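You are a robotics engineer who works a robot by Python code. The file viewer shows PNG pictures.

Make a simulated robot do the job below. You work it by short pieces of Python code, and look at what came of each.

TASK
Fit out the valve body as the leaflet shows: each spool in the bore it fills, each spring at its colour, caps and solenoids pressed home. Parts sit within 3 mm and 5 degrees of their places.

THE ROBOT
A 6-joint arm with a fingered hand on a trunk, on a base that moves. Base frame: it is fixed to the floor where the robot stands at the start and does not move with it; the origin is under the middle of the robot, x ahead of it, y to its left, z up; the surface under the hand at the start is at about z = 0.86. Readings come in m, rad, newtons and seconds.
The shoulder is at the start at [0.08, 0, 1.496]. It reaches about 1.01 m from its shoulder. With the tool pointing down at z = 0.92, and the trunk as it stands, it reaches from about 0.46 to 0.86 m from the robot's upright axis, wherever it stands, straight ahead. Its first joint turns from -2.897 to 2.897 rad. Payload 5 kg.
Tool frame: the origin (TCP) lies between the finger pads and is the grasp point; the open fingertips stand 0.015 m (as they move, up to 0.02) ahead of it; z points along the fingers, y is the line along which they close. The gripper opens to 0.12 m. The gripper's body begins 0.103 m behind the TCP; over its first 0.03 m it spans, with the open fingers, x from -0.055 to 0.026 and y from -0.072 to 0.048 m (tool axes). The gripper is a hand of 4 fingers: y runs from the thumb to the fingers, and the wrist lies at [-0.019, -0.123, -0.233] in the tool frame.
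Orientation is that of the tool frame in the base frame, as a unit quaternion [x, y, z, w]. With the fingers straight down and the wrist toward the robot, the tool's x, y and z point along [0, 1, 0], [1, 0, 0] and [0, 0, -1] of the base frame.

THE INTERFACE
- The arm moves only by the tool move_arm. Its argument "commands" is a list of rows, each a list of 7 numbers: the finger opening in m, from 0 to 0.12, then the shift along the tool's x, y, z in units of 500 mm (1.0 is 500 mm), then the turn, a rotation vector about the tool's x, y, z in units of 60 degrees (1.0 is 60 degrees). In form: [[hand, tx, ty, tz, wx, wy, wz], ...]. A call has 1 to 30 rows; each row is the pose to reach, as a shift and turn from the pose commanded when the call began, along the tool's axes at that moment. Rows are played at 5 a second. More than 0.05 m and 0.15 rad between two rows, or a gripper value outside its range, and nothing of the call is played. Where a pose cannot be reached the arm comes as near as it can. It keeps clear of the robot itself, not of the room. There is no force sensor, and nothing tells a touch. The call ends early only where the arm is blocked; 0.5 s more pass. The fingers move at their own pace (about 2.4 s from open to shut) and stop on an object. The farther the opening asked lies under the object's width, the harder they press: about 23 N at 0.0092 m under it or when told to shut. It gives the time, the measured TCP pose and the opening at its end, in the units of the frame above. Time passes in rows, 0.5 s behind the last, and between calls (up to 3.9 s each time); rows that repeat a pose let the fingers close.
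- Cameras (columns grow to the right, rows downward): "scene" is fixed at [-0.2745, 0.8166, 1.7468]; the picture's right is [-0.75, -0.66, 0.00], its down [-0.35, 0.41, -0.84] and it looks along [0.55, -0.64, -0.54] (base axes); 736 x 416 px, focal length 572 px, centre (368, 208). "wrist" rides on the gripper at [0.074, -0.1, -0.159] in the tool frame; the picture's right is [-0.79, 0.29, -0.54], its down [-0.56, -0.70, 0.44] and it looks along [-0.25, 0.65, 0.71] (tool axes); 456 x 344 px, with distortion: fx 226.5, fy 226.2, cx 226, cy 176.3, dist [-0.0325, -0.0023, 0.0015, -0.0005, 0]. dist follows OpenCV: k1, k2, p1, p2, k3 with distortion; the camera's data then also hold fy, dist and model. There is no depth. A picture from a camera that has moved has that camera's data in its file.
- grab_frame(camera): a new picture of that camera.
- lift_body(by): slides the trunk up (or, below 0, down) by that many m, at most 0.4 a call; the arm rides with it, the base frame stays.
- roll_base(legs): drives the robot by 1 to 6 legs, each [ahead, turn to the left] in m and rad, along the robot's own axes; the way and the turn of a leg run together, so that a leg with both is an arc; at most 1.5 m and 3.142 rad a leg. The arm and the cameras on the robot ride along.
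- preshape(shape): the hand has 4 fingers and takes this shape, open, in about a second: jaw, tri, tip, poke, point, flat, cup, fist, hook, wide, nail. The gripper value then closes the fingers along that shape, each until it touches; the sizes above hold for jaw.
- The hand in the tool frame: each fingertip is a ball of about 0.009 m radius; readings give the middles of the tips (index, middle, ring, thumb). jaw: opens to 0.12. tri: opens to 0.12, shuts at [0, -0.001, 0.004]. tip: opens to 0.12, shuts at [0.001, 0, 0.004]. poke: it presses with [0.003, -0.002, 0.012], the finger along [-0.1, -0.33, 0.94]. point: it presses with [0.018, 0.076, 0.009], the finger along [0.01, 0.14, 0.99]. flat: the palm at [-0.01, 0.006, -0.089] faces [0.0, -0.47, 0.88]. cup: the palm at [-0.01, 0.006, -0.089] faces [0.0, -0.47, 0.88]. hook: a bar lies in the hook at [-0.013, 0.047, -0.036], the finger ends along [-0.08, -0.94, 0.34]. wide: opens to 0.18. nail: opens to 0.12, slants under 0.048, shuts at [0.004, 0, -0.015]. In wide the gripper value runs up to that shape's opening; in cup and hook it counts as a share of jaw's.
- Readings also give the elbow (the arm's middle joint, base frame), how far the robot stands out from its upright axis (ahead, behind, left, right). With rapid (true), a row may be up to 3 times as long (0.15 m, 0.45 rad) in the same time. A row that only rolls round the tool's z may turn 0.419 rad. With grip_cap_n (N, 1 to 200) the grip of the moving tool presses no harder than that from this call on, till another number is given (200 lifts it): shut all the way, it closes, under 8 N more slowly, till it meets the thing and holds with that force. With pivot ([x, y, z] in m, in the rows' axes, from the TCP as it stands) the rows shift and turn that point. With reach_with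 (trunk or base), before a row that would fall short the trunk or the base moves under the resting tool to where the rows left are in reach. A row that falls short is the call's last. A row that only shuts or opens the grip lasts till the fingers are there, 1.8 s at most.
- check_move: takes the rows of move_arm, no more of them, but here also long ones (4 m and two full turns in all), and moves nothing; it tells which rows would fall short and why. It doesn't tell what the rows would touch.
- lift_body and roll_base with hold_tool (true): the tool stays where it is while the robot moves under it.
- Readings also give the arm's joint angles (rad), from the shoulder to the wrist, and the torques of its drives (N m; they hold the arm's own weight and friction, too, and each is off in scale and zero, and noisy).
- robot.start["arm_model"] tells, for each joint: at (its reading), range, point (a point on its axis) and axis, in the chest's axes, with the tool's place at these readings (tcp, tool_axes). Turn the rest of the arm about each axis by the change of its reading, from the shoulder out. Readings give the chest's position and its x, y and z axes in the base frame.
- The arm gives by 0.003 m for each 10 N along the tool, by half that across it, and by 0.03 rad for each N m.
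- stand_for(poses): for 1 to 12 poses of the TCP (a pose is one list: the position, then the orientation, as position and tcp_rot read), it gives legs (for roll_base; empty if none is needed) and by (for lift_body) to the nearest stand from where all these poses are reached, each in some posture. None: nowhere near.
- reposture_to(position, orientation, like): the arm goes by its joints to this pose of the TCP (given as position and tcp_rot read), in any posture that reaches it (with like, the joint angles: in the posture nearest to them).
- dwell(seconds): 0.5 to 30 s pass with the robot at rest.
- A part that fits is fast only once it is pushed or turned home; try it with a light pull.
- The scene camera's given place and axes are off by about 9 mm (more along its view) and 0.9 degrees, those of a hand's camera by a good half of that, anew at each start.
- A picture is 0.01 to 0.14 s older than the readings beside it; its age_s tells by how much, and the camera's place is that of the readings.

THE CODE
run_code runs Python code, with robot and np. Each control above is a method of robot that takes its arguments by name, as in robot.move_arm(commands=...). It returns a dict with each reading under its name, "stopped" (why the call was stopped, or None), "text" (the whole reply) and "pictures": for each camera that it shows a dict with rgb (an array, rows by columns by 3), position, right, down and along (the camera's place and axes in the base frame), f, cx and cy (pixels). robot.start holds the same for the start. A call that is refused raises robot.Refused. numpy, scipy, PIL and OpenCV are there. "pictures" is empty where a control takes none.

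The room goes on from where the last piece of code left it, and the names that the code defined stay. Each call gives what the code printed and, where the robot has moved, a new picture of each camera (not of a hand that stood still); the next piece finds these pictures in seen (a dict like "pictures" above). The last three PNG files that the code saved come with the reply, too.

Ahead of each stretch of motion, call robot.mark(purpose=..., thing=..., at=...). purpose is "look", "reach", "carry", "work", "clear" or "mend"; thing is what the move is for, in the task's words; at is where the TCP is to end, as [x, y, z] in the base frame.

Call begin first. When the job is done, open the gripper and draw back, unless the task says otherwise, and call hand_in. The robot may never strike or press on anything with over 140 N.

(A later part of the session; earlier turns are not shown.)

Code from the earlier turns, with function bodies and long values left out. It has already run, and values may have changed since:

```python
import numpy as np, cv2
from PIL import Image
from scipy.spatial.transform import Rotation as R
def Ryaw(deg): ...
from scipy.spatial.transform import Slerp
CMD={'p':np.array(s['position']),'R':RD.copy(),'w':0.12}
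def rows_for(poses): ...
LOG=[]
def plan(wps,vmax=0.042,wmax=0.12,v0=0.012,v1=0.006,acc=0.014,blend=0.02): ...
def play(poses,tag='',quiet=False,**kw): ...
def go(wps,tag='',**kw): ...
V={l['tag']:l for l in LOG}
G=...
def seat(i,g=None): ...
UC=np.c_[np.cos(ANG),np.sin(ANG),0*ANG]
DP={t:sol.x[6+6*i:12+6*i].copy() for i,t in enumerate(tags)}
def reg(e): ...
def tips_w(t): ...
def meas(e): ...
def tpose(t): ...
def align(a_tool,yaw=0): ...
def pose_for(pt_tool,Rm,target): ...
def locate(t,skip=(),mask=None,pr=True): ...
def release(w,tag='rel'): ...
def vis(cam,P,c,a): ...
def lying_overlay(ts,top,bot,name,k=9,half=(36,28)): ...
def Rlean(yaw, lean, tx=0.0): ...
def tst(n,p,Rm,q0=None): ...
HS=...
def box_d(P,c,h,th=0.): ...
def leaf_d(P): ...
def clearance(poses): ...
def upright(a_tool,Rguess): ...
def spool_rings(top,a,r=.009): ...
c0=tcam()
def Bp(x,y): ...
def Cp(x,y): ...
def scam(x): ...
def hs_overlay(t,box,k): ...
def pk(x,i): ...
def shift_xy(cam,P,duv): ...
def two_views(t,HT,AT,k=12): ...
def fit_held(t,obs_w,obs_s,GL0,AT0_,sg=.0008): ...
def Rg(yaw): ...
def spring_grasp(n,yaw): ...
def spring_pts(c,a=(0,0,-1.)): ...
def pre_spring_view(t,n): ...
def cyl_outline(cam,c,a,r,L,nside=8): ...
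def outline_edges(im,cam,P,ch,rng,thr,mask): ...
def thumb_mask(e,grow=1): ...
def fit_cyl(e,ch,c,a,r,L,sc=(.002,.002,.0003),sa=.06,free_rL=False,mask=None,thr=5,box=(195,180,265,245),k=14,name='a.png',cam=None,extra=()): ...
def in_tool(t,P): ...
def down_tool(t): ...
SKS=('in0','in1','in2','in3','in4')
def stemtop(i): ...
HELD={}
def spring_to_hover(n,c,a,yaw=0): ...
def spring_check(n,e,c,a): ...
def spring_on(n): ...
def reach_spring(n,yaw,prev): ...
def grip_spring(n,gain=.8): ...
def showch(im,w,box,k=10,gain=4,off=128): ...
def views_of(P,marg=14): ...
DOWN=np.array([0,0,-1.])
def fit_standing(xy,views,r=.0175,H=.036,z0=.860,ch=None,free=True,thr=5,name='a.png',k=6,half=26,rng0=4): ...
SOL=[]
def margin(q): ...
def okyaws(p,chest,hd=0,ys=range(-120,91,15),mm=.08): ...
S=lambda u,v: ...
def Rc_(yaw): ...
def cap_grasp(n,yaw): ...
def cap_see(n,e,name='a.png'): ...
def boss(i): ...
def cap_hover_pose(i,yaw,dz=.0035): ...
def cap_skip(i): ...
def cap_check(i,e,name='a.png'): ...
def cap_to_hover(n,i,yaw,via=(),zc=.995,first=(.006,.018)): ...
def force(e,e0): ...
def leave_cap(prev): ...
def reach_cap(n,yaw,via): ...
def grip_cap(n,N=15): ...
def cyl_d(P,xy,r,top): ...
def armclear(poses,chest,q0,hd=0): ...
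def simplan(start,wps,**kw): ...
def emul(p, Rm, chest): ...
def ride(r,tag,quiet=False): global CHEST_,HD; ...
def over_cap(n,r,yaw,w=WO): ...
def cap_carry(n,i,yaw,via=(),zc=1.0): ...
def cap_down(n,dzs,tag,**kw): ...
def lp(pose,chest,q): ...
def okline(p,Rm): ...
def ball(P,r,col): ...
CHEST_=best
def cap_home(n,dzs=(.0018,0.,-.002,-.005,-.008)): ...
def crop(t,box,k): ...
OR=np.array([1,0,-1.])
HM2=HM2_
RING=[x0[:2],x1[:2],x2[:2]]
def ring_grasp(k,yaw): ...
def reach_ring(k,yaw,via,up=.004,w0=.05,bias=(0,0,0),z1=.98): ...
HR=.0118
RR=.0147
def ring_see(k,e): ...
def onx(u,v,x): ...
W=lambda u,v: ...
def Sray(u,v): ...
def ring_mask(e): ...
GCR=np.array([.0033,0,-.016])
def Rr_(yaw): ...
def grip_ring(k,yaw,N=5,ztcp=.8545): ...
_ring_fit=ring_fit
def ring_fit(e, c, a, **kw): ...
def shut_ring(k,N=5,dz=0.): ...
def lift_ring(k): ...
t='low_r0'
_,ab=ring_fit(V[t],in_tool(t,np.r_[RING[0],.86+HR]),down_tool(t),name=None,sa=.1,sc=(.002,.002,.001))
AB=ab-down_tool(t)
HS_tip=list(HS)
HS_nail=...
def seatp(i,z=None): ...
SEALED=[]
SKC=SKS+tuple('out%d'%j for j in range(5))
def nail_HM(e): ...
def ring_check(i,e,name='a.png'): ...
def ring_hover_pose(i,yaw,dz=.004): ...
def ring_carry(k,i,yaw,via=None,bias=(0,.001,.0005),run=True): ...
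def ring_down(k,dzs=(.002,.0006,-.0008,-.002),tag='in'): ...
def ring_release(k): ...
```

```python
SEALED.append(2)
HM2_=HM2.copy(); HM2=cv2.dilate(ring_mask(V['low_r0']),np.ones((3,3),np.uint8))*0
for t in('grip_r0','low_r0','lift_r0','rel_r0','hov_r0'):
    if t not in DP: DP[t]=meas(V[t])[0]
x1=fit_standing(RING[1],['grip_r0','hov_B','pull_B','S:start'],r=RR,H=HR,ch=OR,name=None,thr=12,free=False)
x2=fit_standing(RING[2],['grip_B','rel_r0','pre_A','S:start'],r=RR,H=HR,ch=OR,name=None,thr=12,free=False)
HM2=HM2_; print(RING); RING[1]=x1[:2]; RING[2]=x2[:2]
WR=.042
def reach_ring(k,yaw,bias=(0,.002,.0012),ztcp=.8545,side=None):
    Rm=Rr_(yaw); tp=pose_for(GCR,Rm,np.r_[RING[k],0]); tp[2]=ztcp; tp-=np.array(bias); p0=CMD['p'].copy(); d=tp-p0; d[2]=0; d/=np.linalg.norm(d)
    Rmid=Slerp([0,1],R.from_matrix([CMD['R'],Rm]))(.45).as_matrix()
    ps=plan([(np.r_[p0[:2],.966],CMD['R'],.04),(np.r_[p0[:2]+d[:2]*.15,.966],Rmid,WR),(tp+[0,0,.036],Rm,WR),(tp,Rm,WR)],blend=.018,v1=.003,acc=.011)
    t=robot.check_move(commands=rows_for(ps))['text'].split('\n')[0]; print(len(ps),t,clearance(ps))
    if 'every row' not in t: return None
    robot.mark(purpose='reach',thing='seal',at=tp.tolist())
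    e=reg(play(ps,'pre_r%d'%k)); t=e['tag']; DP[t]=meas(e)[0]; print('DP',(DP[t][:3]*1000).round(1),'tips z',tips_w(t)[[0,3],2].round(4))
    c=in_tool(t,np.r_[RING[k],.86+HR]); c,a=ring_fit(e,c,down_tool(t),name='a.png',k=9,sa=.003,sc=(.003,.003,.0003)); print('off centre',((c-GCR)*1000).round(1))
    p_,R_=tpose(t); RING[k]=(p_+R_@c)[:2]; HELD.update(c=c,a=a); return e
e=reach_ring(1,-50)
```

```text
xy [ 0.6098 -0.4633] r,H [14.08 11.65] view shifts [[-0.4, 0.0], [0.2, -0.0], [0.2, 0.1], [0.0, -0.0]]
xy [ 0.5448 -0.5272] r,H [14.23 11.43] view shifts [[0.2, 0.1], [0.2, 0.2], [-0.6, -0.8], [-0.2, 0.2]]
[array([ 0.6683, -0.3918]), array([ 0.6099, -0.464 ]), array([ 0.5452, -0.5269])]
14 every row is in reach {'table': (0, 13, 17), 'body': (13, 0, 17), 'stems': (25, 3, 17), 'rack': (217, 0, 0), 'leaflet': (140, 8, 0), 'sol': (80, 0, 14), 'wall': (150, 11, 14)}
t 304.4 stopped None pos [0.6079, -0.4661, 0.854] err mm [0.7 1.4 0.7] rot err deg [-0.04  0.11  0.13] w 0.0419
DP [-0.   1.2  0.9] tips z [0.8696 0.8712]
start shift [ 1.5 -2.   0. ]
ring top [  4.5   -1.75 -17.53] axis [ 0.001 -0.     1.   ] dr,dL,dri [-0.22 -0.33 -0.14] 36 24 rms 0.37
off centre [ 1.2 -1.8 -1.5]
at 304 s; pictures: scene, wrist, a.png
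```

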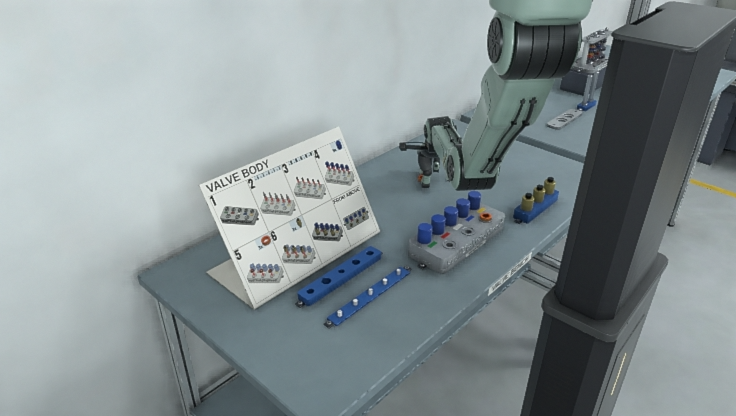

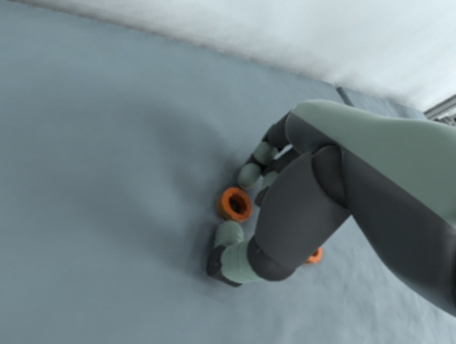

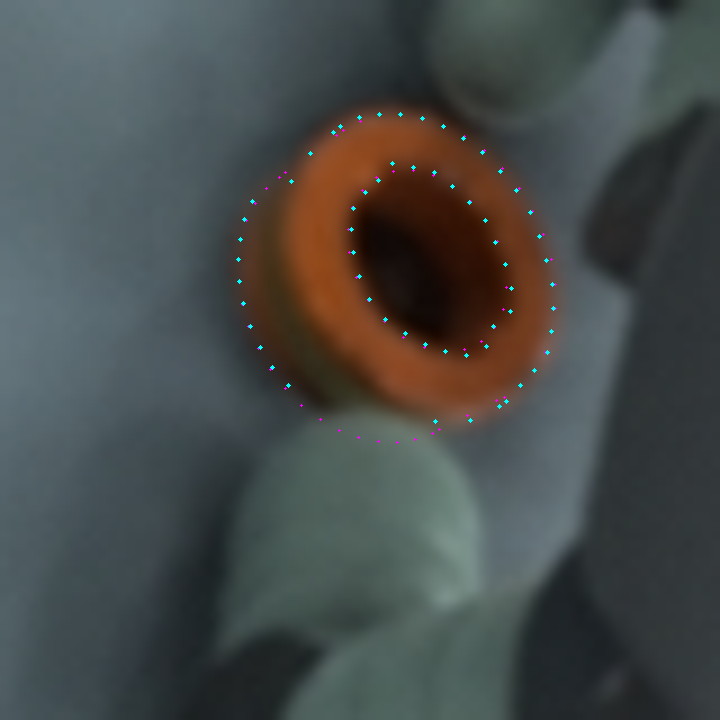

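```python
HELD['c']=HELD['c']-[.0006,-.0009,0]
e=shut_ring(1)
robot.mark(purpose='carry',thing='seal to its seat',at=[*seat(1)[:2],.902])
ok=e['width']>.022 and lift_ring(1); print(ok)
if ok:
    BACK=.07; hv,Rm=ring_hover_pose(1,-88); p0=CMD['p'].copy(); pre=np.r_[hv[0]+BACK,hv[1],.968]; d=pre-p0; d[2]=0; d/=np.linalg.norm(d)
    Rmid=Slerp([0,1],R.from_matrix([CMD['R'],Rm]))(.3).as_matrix()
    ps=plan([(np.r_[p0[:2]+d[:2]*.09,.966],Rmid,0.),(pre,Rm,0.)],blend=.02,v0=.012,acc=.009,v1=.008)
    print(len(ps),robot.check_move(commands=rows_for(ps))['text'].split('\n')[0],clearance(ps),emul(hv-[0,0,.007],Rm,CHEST_-[BACK,0,0]))
    print(emul(np.r_[seat(0)[0]-.004,seat(0)[1],.90],Rm,CHEST_-[BACK,0,0]),emul(np.r_[seat(0)[0]-.004,seat(0)[1],.968],Rm,CHEST_-[BACK,0,0]),emul(np.r_[RING[2],.853],Ryaw(-50),CHEST_-[BACK,0,0]))
```

```text
t 305.9 stopped None pos [0.6077, -0.4659, 0.8537] err mm [0.5 1.6 0.4] rot err deg [-0.04  0.11  0.13] w 0.0256
[[0.004, 0.021, -0.0147], [0.0026, -0.0238, -0.0166]] DP [-0.2  1.4  0.6] tips z [0.8686 0.8705] force [-2.8  2.3  2.5]
start shift [ 1.5 -2.   0. ]
ring top [  4.58  -1.31 -17.91] axis [ 0.05  -0.042  0.998] dr,dL,dri [-0.02 -0.23  0.27] 25 20 rms 0.19
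t 306.9 stopped None pos [0.6074, -0.4661, 0.8768] err mm [0.2 1.4 1.5] rot err deg [ 0.04 -0.11 -0.01] w 0.025
[[0.004, 0.021, -0.0147], [-0.0119, -0.0039, -0.0634], [-0.0326, -0.0075, -0.0724], [0.0039, -0.0243, -0.0161]]
start shift [ 1.5 -3.5  0. ]
ring top [  4.76  -1.58 -17.93] axis [ 0.029 -0.096  0.995] dr,dL,dri [-0.33 -0.08  0.27] 27 16 rms 0.34
True
12 every row is in reach {'table': (29, 0, 17), 'body': (67, 9, 18), 'stems': (28, 10, 18), 'rack': (168, 11, 15), 'leaflet': (118, 5, 0), 'sol': (184, 8, 6), 'wall': (157, 0, 14)} every row is in reach
would fall short: row 1 (row 1: the arm would meet the robot's body; short by 0.006 m and 0.017 rad; the last pose is in reach with the trunk moved by -0.05 m; with reach_with the robot looks for a pl every row is in reach every row is in reach
at 307 s; pictures: scene, wrist, c.png, a.png
```

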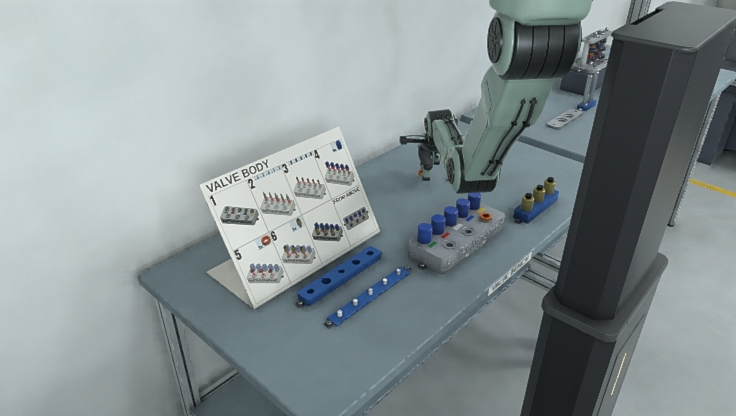

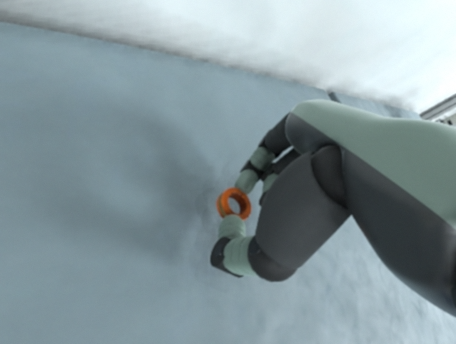

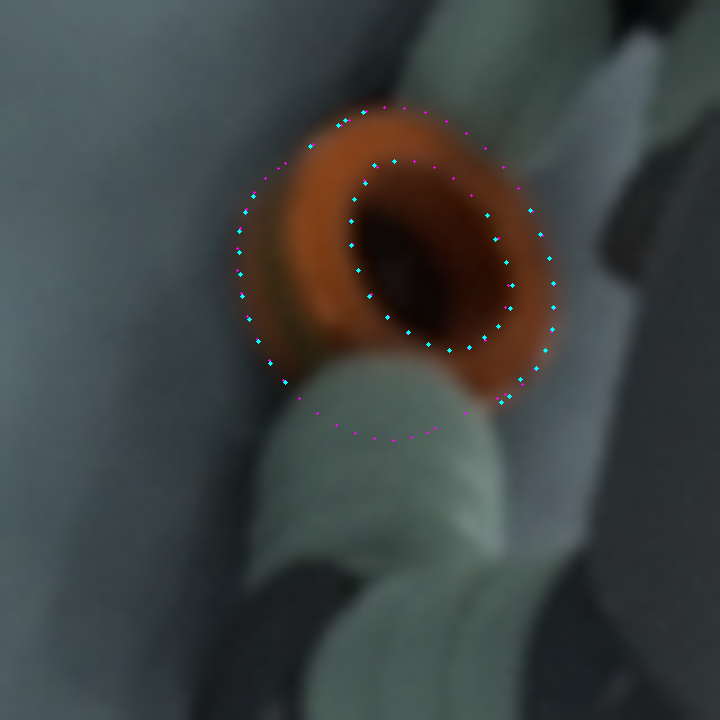

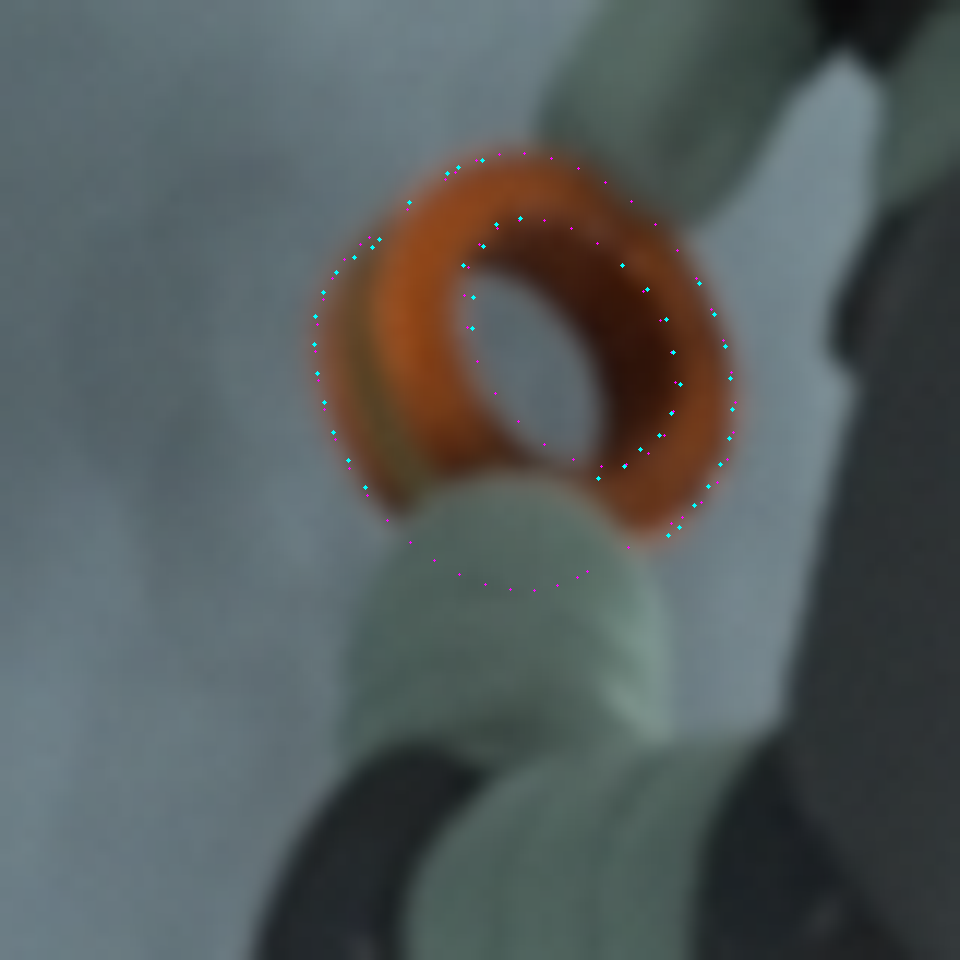

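```python
def emu(p,Rm,ch): return 'every row' in emul(p,Rm,ch)
for back,dzt in((.07,0),(.08,0),(.085,0),(.09,0),(.08,-.03),(.10,-.04),(.12,-.06)):
    ch=CHEST_+[-back,0,dzt]
    o={f's{i}':[y for y in(-100,-94,-88,-80) if all(emu(np.r_[seat(i)[0]-.005,seat(i)[1],z],align([0,-.03,1],y),ch) for z in(.897,.968))] for i in(0,1)}
    o['r2']=[y for y in(-60,-50,-40) if emu(np.r_[RING[2]-[.004,.004],.851],Ryaw(y),ch)]
    o['sol s0']=[y for y in(-30,-15,0,15) if all(emu(np.r_[seat(0)[:2],z],Rc_(y),ch) for z in(.93,1.0))]
    print(back,dzt,o)
```

```text
0.07 0 {'s0': [-100, -94], 's1': [-100, -94, -88, -80], 'r2': [-60, -50, -40], 'sol s0': [0, 15]}
0.08 0 {'s0': [-100, -94, -88], 's1': [-100, -94, -88, -80], 'r2': [-60, -50, -40], 'sol s0': [-15, 0, 15]}
0.085 0 {'s0': [-100, -94, -88], 's1': [-100, -94, -88, -80], 'r2': [-60, -50, -40], 'sol s0': [-15, 0, 15]}
0.09 0 {'s0': [-100, -94, -88, -80], 's1': [-100, -94, -88, -80], 'r2': [-60, -50, -40], 'sol s0': [-15, 0, 15]}
0.08 -0.03 {'s0': [-100, -94, -88], 's1': [-100, -94, -88, -80], 'r2': [-60, -50, -40], 'sol s0': [-15, 0, 15]}
0.1 -0.04 {'s0': [-100, -94, -88, -80], 's1': [-100, -94, -88, -80], 'r2': [-60, -50, -40], 'sol s0': [-30, -15, 0, 15]}
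0.12 -0.06 {'s0': [-94, -88, -80], 's1': [-100, -94, -88, -80], 'r2': [-60, -50, -40], 'sol s0': [-30, -15, 0, 15]}
at 307 s; pictures: scene, wrist
```

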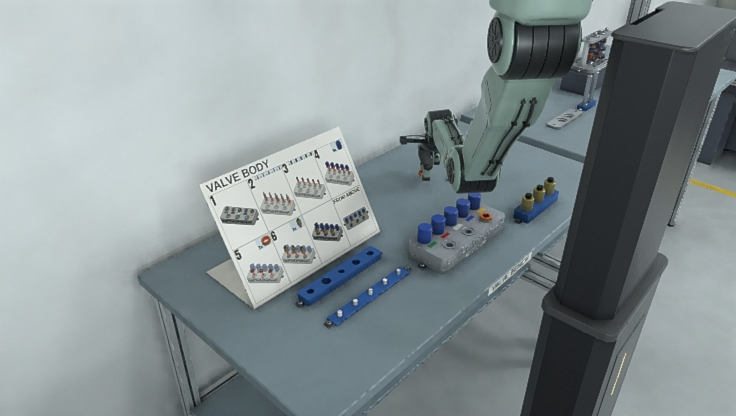

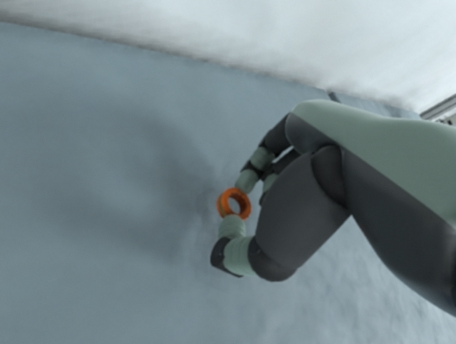

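```python
BACK=.085; hv,Rm=ring_hover_pose(1,-90); p0=CMD['p'].copy(); pre=np.r_[hv[0]+BACK,hv[1],.968]; d=pre-p0; d[2]=0; d/=np.linalg.norm(d)
Rmid=Slerp([0,1],R.from_matrix([CMD['R'],Rm]))(.3).as_matrix()
e=go([(np.r_[p0[:2]+d[:2]*.09,.966],Rmid,0.),(pre,Rm,0.)],'in_r1',blend=.02,v0=.012,acc=.009,v1=.008)
r=ride(robot.roll_base(legs=[[-BACK,0]]),'back')
CMD['p'][2]+=1.4957-CHEST_[2]; CHEST_[2]=1.4957
if not r['stopped'] and r['width']>.022:
    hv=hv-[0,.0005,.0]; e=reg(go([(np.r_[hv[:2],.945],Rm,0.),(hv,Rm,0.)],'hov_r1',v0=.012,acc=.009,v1=.003)); c2,a2,d=ring_check(1,e); HELD.update(c=c2,a=a2,yaw=-90,i=1,d=d)
```

```text
t 309.8 stopped None pos [0.3986, -0.2617, 0.97] err mm [-0.5 -0.2  2. ] rot err deg [-0.08 -0.03  0.34] w 0.0244
back chest [-0.0529  0.0003  1.4951] 0.0011 stopped None
t 311.0 stopped None pos [0.3179, -0.26, 0.968] err mm [-2.2  1.2  0.6] rot err deg [0.03 0.09 0.31] w 0.0244
t 312.3 stopped None pos [0.3093, -0.2608, 0.9082] err mm [-4.8  1.2  0.9] rot err deg [-0.08 -0.14  0.35] w 0.0244
[0.0033, 0.021, -0.0145] [0.0039, -0.0243, -0.0161]
located hov_r1 dp [-4.93 -0.18  1.61] rot [-0.05 -0.12  0.38] vs reading [ 0.62 -0.76  0.43] [ 0.04  0.01 -0.01] 138 0.26
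ring top [  5.4   -2.15 -17.74] axis [ 0.019 -0.096  0.995] dr,dL,dri [-0.4  -0.1   0.14] 26 20 rms 0.31
bottom - rim top [-4.4  -0.08  5.41] tilt [ 0.024  0.051 -0.998] torques [-1.45, 8.68, -0.03, 10.7, -0.66, 0.63, -0.44]
at 312 s; pictures: scene, wrist, a.png
```

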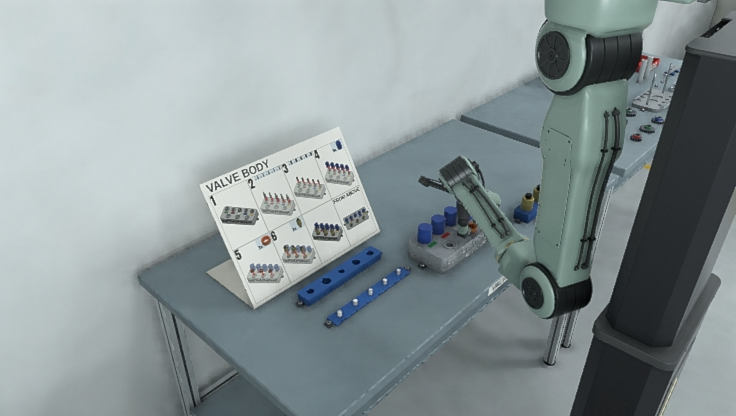

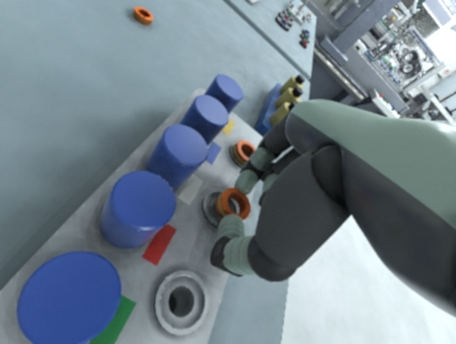

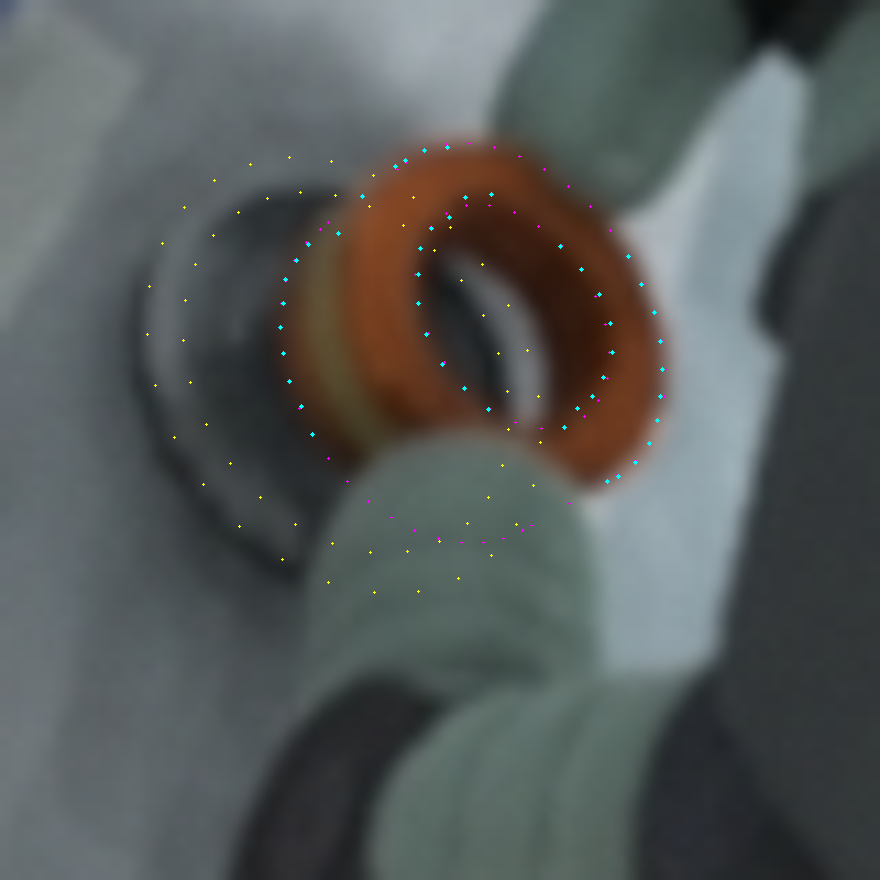

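```python
print(V['hov_r1']['chest position'],V['hov_r1']['robot x, y, heading'])
def ring_true(e,c,a):
    """slide the fit along the line of sight so that it agrees better with the fingertips"""
    ft=np.array(e['fingertips'])[[0,3]]; m=c+a*HR*.5; v=m-c0['position']; s_=.65*(ft[:,1].mean()-m[1])/v[1]; return np.clip(s_,-.01,.01)*v
def ring_down(k,dzs,tag):
    e0=LOG[-1]; d=HELD['d']+CMD['R']@ring_true(e0,HELD['c'],HELD['a']); i=HELD['i']; t0=CMD['p']-d; Rm=CMD['R']; print('corrected offset',(d*1000).round(2))
    e=reg(play([(t0+[0,0,dz],Rm,0.) for dz in dzs],tag+'_r%d'%k)); c2,a2,d=ring_check(i,e)
    print('slip',((c2-HELD['c'])*1000).round(2),'force',force(e,V['hov_r%d'%k]).round(1)); HELD.update(d=d,c=c2,a=a2)
    d=d+CMD['R']@ring_true(e,c2,a2); print('corrected now',(d*1000).round(2)); return e,d
e,d=ring_down(1,(.003,.0015),'near')
if np.abs(d[:2]).max()<.0015: e,d=ring_down(1,(.0003,-.001,-.0022),'in')
```

```text
[-0.0568, -0.0018, 1.4951] [-0.0568, 0.002, -0.001]
corrected offset [-4.83 -0.81  4.5 ]
t 313.2 stopped None pos [0.3148, -0.2611, 0.9051] err mm [-4.1  0.1  0.8] rot err deg [-0.08 -0.03  0.34] w 0.0244
[0.0033, 0.021, -0.0145] [0.0039, -0.0243, -0.0161]
located near_r1 dp [-5.09 -0.87  2.13] rot [-0.04 -0.06  0.4 ] vs reading [ 0.14 -0.93  0.89] [0.02 0.01 0.03] 129 0.26
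ring top [  5.42  -1.91 -17.62] axis [ 0.02  -0.101  0.995] dr,dL,dri [-0.38 -0.14  0.23] 24 20 rms 0.31
bottom - rim top [ 0.31 -0.16  2.81] tilt [ 0.024  0.056 -0.998] torques [-2.2, 8.02, 0.08, 10.77, -0.76, 0.63, -0.29]
slip [0.02 0.23 0.12] force [ 0.5 -2.2 -0.9]
corrected now [-0.04 -0.75  2.08]
corrected offset [-0.04 -0.75  2.08]
t 314.0 stopped None pos [0.3136, -0.2604, 0.9029] err mm [-5.3  0.   2.9] rot err deg [-0.08 -0.14  0.46] w 0.0244
[0.0033, 0.021, -0.0145] [0.0022, -0.0238, -0.0175]
located in_r1 dp [-4.75 -0.58  3.24] rot [-0.06 -0.13  0.39] vs reading [ 0.44 -0.56  0.73] [ 0.04  0.01 -0.01] 132 0.25
ring top [  5.1   -1.49 -17.55] axis [ 0.065 -0.072  0.995] dr,dL,dri [-0.16 -0.22  0.4 ] 19 20 rms 0.28
bottom - rim top [ 0.63  0.28 -0.4 ] tilt [ 0.071  0.027 -0.997] torques [-2.25, 7.68, -0.09, 8.88, -0.34, 0.65, -0.33]
slip [-0.32  0.43  0.07] force [-1.6 -0.3  4.7]
corrected now [ 0.43 -0.07 -0.83]
at 314 s; pictures: scene, wrist, a.png
```

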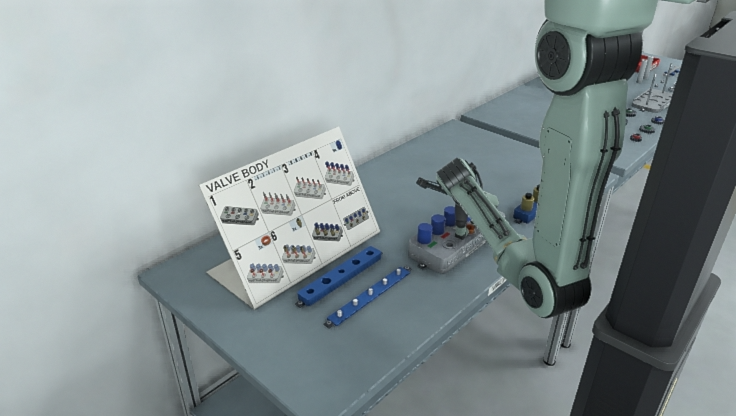

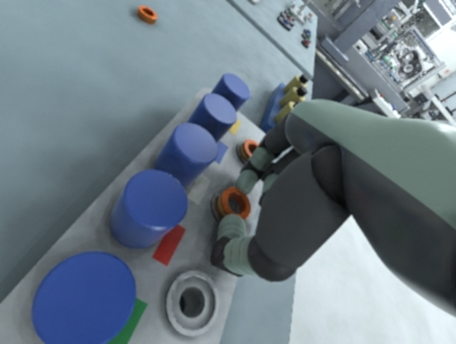

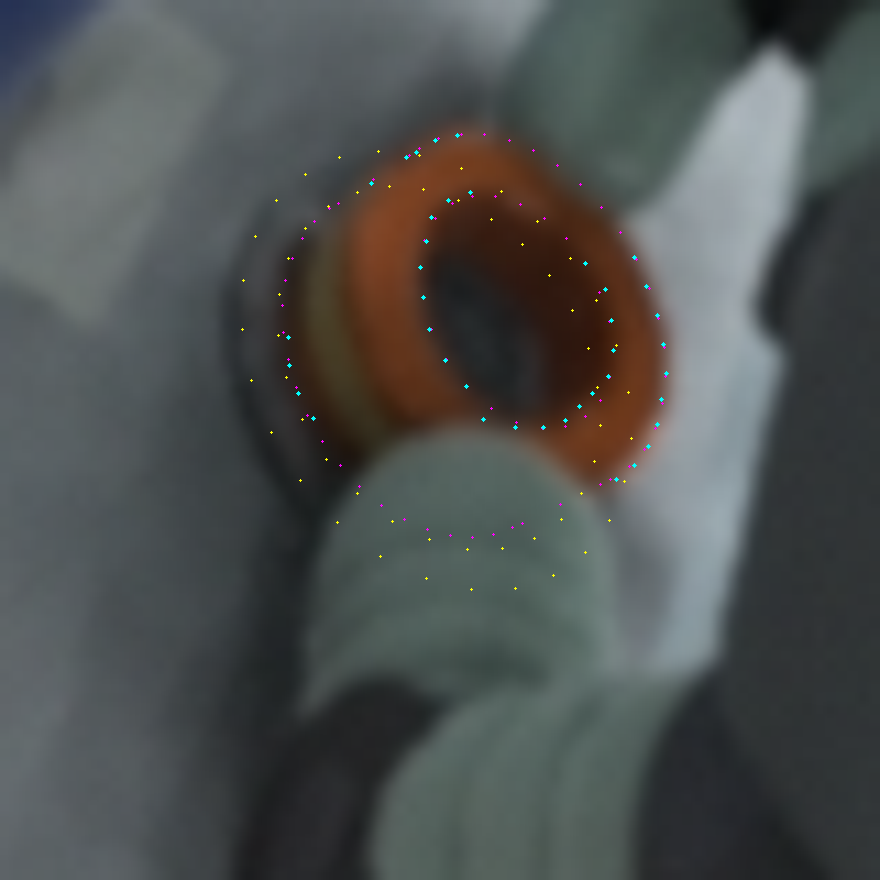

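```python
d=ring_release(1)
print([ (e['chest position'],round(np.arctan2(e['chest axes'][0][1],e['chest axes'][0][0]),4)) for e in LOG[-4:]])
```

```text
located rel_r1 dp [-4.52 -0.39  1.63] rot [ 0.02 -0.15  0.41] vs reading [ 0.39 -0.51  0.25] [-0.03 -0.01 -0.02] 121 0.22
ring top [  4.68  -1.21 -15.63] axis [ 0.038 -0.104  0.994] dr,dL,dri [-0.08 -0.01  0.29] 26 24 rms 0.36
seal off its place (mm) [ 0.03 -0.07 -1.19] tilt less bias [ 0.01  -0.019 -0.004]
[([-0.0568, -0.0018, 1.4951], np.float64(0.0008)), ([-0.0567, -0.0018, 1.4951], np.float64(0.0008)), ([-0.0568, -0.0017, 1.4952], np.float64(0.0007)), ([-0.0565, -0.0018, 1.4951], np.float64(0.0008))]
at 316 s; pictures: scene, wrist, c.png
```

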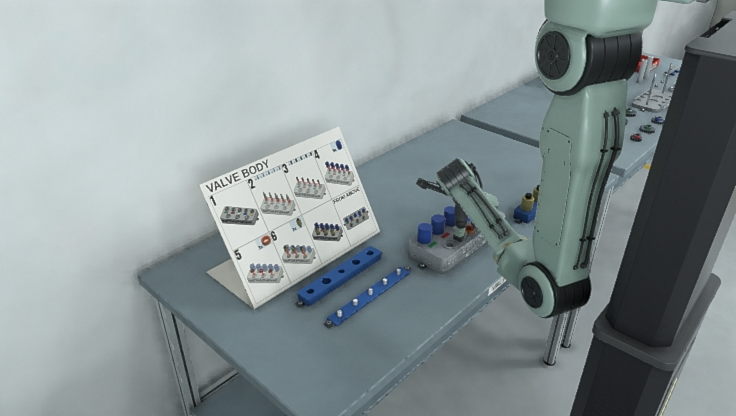

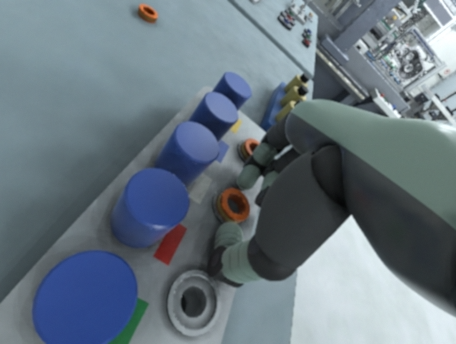

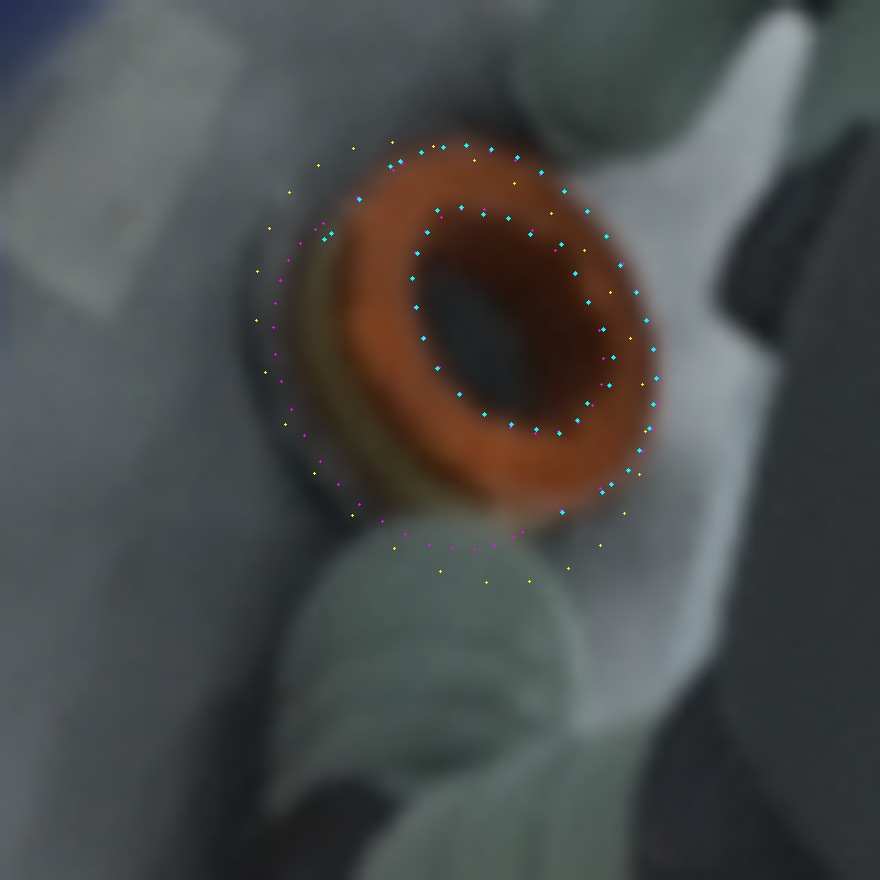

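```python
SEALED.append(1)
sh=np.array([-.0041,-.0008,.0006]); CMD['p']=CMD['p']+sh; CHEST_=CHEST_+sh*[1,1,0]
e=reach_ring(2,-50,bias=(.0003,.0015,.001))
```

```text
15 every row is in reach {'table': (0, 14, 17), 'body': (12, 0, 18), 'stems': (25, 4, 17), 'rack': (176, 0, 0), 'leaflet': (179, 7, 0), 'sol': (128, 5, 6), 'wall': (212, 12, 14)}
t 319.6 stopped None pos [0.5448, -0.5284, 0.8547] err mm [2.8 2.4 1.2] rot err deg [-0.18 -0.19  0.35] w 0.0417
DP [1.6 2.3 1.4] tips z [0.8697 0.8711]
start shift [2.5 0.  0. ]
ring top [  3.26   0.57 -16.84] axis [ 0.    -0.006  1.   ] dr,dL,dri [-0.08 -0.55 -0.26] 36 23 rms 0.36
off centre [-0.   0.6 -0.8]
at 320 s; pictures: scene, wrist, a.png
```

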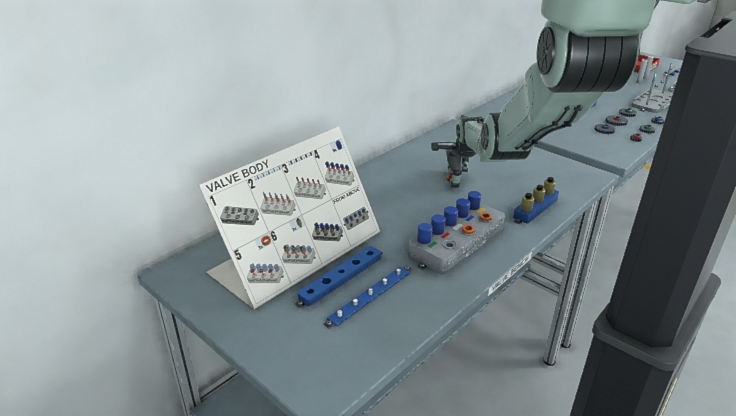

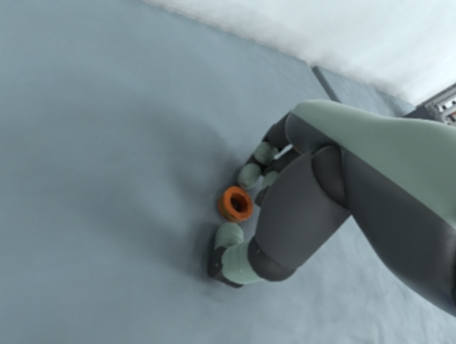

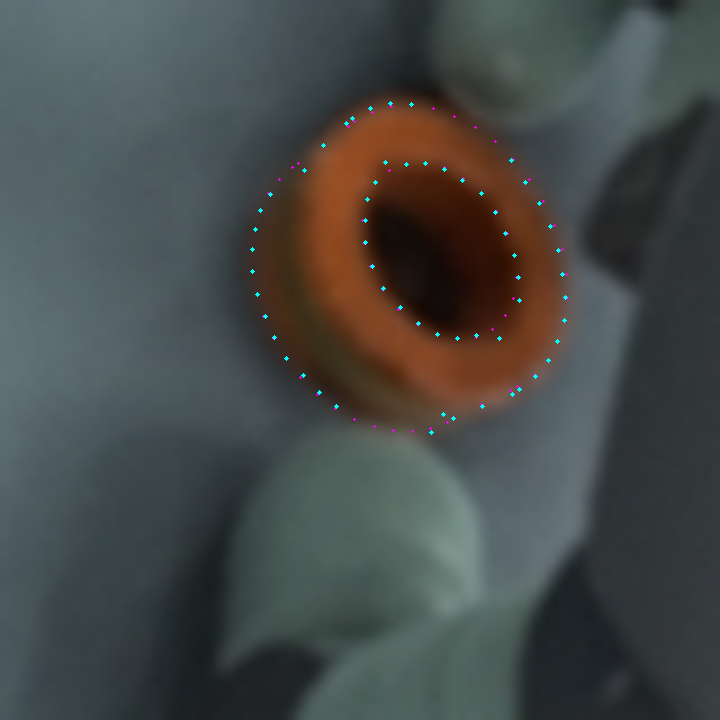

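```python
e=shut_ring(2,dz=-.0009)
robot.mark(purpose='carry',thing='seal to its seat',at=[*seat(0)[:2],.902])
ok=e['width']>.022 and lift_ring(2); print(ok)
if ok: e=ring_carry(2,0,-93,bias=(-.0005,.0005,.0008))
```

```text
t 321.3 stopped None pos [0.5431, -0.5273, 0.8529] err mm [0.9 3.9 0.3] rot err deg [0.  0.  0.5] w 0.0298
[[0.0039, 0.022, -0.0164], [0.0031, -0.0229, -0.0165]] DP [ 0.4  3.3 -0.2] tips z [0.8688 0.8689] force [-0.5  1.1  0.7]
start shift [ 0.5 -1.5 -0. ]
ring top [  3.35  -0.12 -19.42] axis [ 0.042 -0.049  0.998] dr,dL,dri [-0.03 -0.21  0.2 ] 24 20 rms 0.24
t 322.9 stopped None pos [0.5439, -0.5297, 0.8759] err mm [1.7 1.5 1.3] rot err deg [0.  0.  0.5] w 0.0268
[[0.0046, 0.022, -0.015], [-0.0128, -0.0038, -0.0675], [-0.0331, -0.0055, -0.0765], [0.0027, -0.0221, -0.0167]]
start shift [ 1.  -3.5  0. ]
ring top [  3.58  -0.78 -19.29] axis [-0.006 -0.126  0.992] dr,dL,dri [-0.44 -0.18  0.29] 27 15 rms 0.31
True
17 every row is in reach {'table': (28, 0, 17), 'body': (4, 16, 18), 'stems': (26, 9, 18), 'rack': (128, 16, 15), 'leaflet': (162, 7, 0), 'sol': (153, 7, 6), 'wall': (217, 0, 14)}
t 326.6 stopped None pos [0.3191, -0.1816, 0.9071] err mm [-0.3  0.3  2. ] rot err deg [-0.19 -0.09  0.36] w 0.0268
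[0.0046, 0.022, -0.015] [0.0027, -0.0221, -0.0167]
located hov_r2 dp [-0.34 -0.58  1.24] rot [-0.19 -0.06  0.47] vs reading [ 0.27 -0.05 -0.38] [0.02 0.   0.01] 68 0.3
ring top [  3.87  -0.74 -19.16] axis [-0.006 -0.143  0.99 ] dr,dL,dri [-0.54 -0.06  0.26] 26 18 rms 0.33
bottom - rim top [ 0.42 -0.97  4.32] tilt [ 0.026  0.072 -0.997] torques [-1.0, 6.58, -0.19, 10.36, -0.87, 0.37, -0.36]
at 327 s; pictures: scene, wrist, c.png, a.png
```

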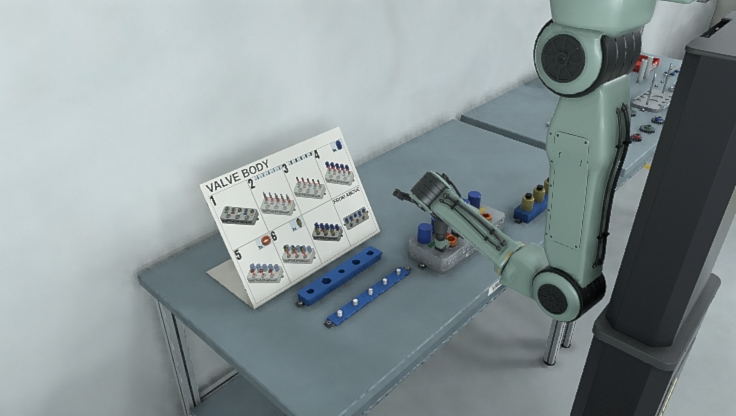

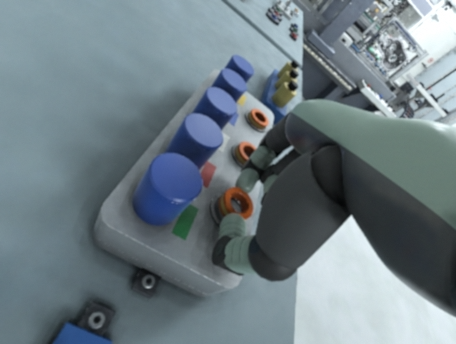

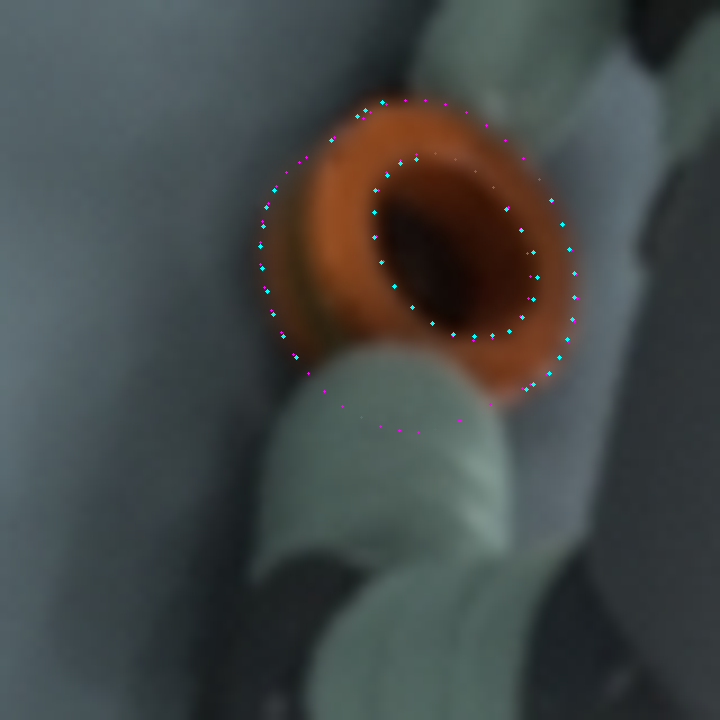

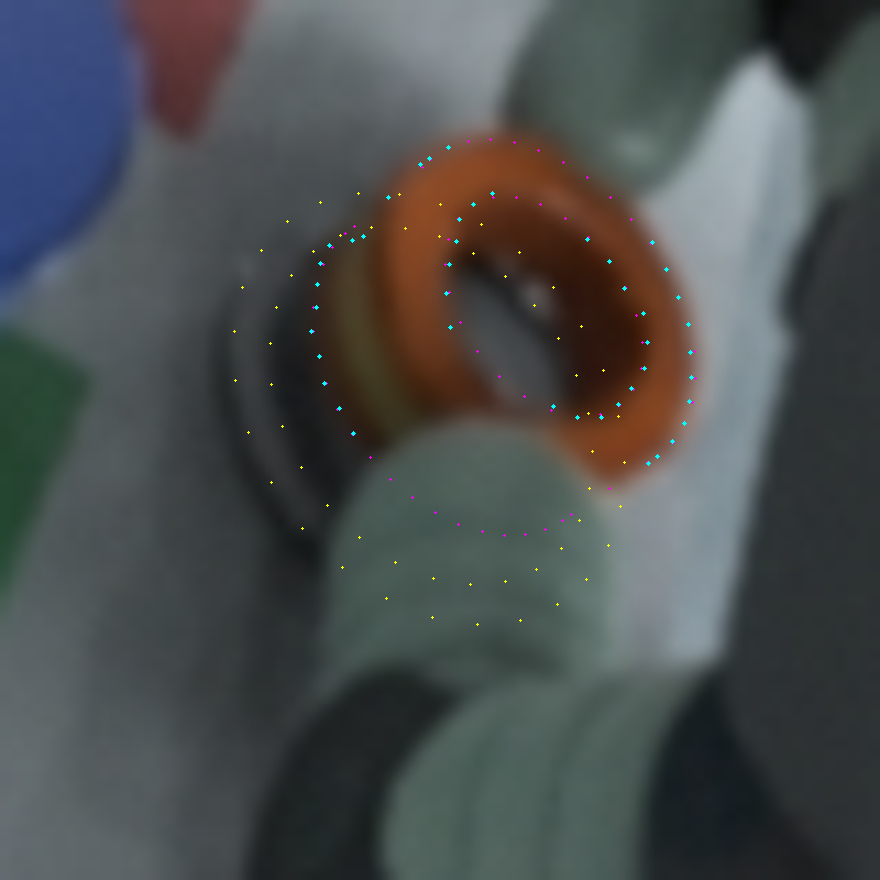

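```python
e,d=ring_down(2,(.002,.0005,-.0008,-.002),'in')
```

```text
corrected offset [-0.23 -2.02  3.06]
t 327.6 stopped None pos [0.319, -0.1785, 0.9014] err mm [-0.6  1.4  1.4] rot err deg [-0.2  -0.2   0.37] w 0.0268
[0.0042, 0.0227, -0.0152] [0.0028, -0.0223, -0.0181]
located in_r2 dp [-0.18 -0.36  2.4 ] rot [-0.2  -0.13  0.41] vs reading [ 0.72 -1.42  0.46] [ 0.01 -0.    0.04] 66 0.29
ring top [  3.93  -0.2  -19.09] axis [ 0.028 -0.111  0.993] dr,dL,dri [-0.3   0.    0.29] 16 20 rms 0.27
bottom - rim top [1.04 0.53 0.4 ] tilt [ 0.06   0.038 -0.997] torques [-0.8, 6.44, 0.03, 8.83, -0.6, 0.22, -0.41]
slip [0.07 0.53 0.07] force [-1.6  1.7  4.5]
corrected now [ 0.59 -0.2  -0.47]
at 328 s; pictures: scene, wrist, a.png
```

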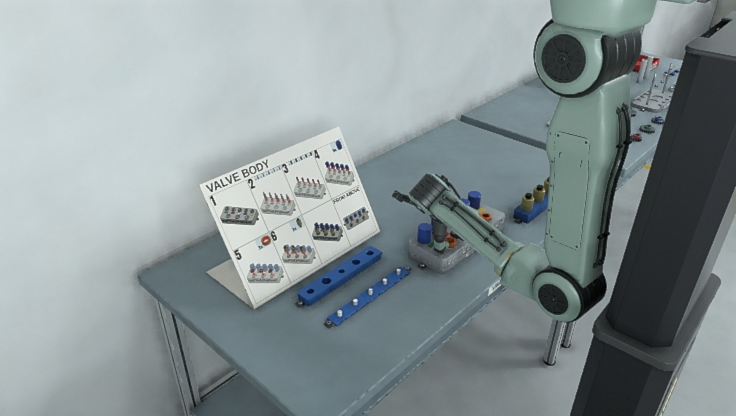

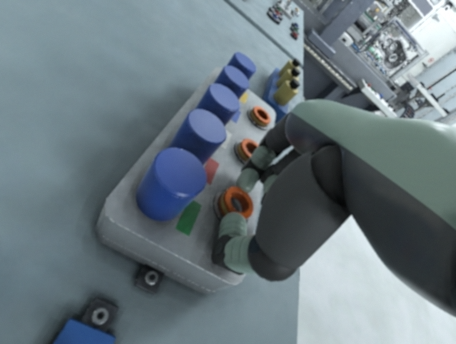

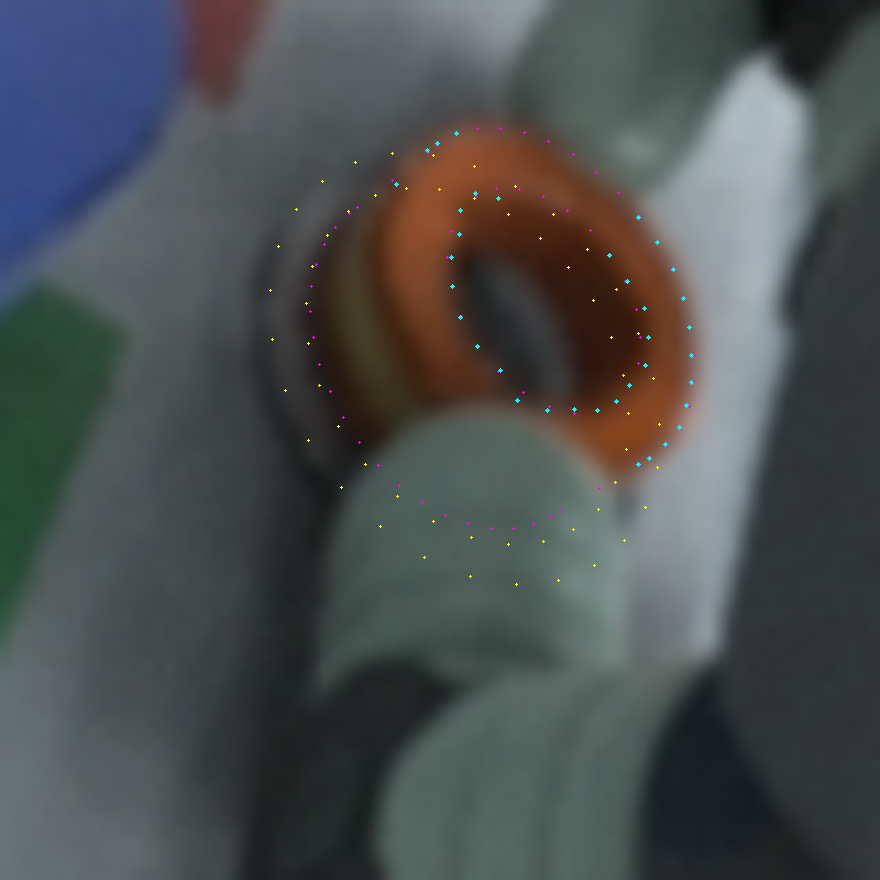

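```python
d=ring_release(2)
```

```text
located rel_r2 dp [-0.23 -0.61  1.29] rot [-0.13 -0.13  0.38] vs reading [ 0.6  -1.26  0.53] [ 0.01 -0.   -0.  ] 67 0.3
ring top [  2.95  -0.3  -15.97] axis [ 0.007 -0.123  0.992] dr,dL,dri [-0.2  -0.69  0.1 ] 30 24 rms 0.3
seal off its place (mm) [-0.26 -0.05 -1.13] tilt less bias [ 0.004 -0.012 -0.003]
at 329 s; pictures: scene, wrist, c.png
```

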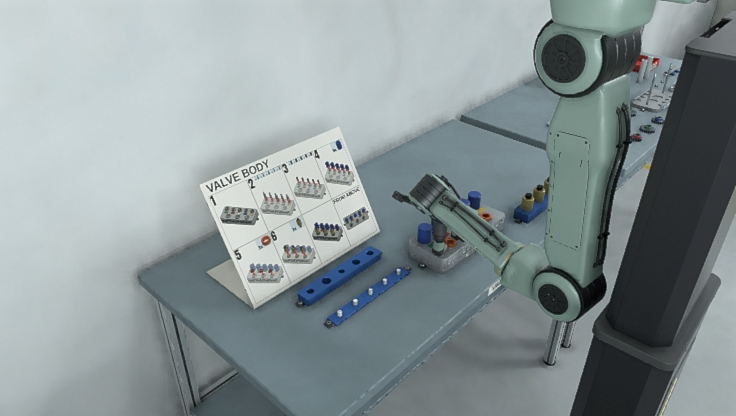

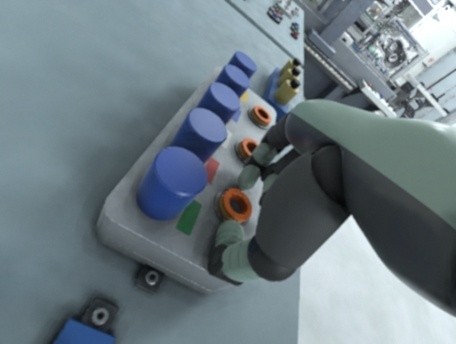

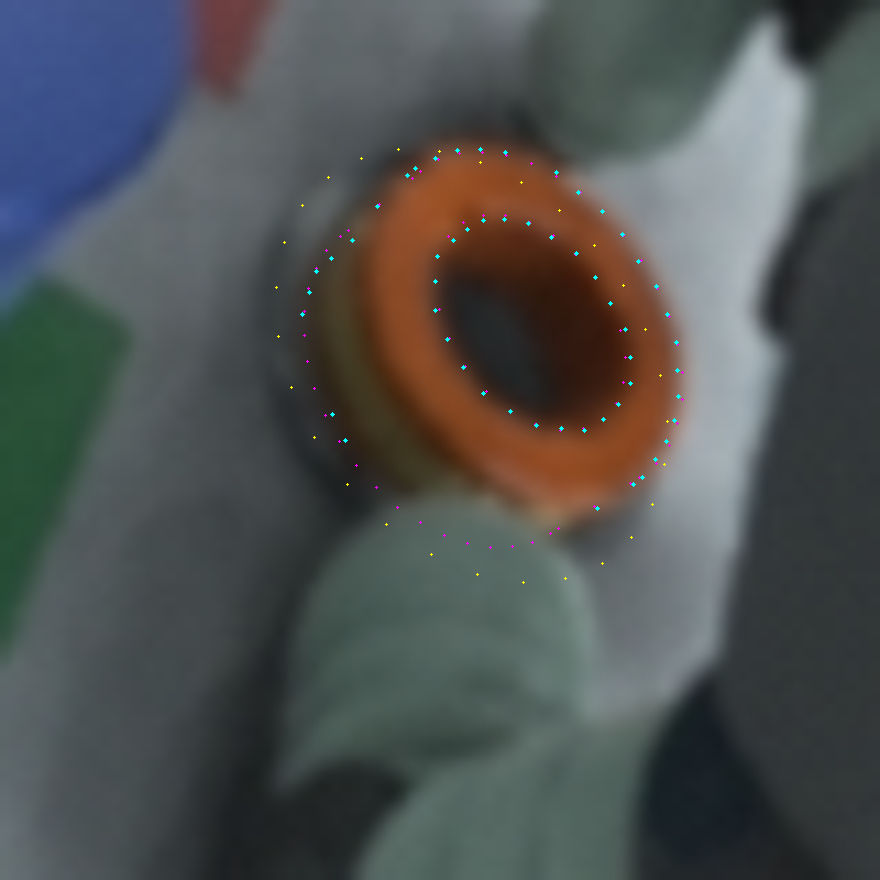

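```python
SEALED.append(0)
BR=np.array([.5,.5,-1.]); HM2_=HM2.copy(); HM2=np.zeros_like(HM2)
Image.fromarray(np.hstack([crop('pre_green',(330,55,375,100),12),crop('pre_blue',(310,30,355,75),12)])).save('c.png')
xs=[]
for k,views in enumerate([['down_yellow','hov_yellow','S:pre_green','S:start'],['S:pre_green','S:start'],['pre_B','grip_B','S:pre_green','S:start']]):
    xs.append(fit_standing(SOL[k][:2],views,r=.015,H=.036,z0=.887,ch=BR,name=['a.png',None,'b.png'][k],half=[34,20,44][k],k=[5,5,4][k],thr=6))
HM2=HM2_
```

```text
xy [ 0.2696 -0.4868] r,H [15.68 35.31] view shifts [[0.4, 0.3], [-0.2, -0.2], [-0.1, -0.3], [-0.1, -0.2]]
xy [ 0.2684 -0.5495] r,H [15.56 32.64] view shifts [[-0.0, 0.0], [0.0, -0.0]]
xy [ 0.2648 -0.6094] r,H [15.67 35.11] view shifts [[-0.0, 0.1], [0.3, -0.6], [-0.2, -0.1], [-0.2, -0.0]]
at 329 s; pictures: c.png, a.png, b.png
```

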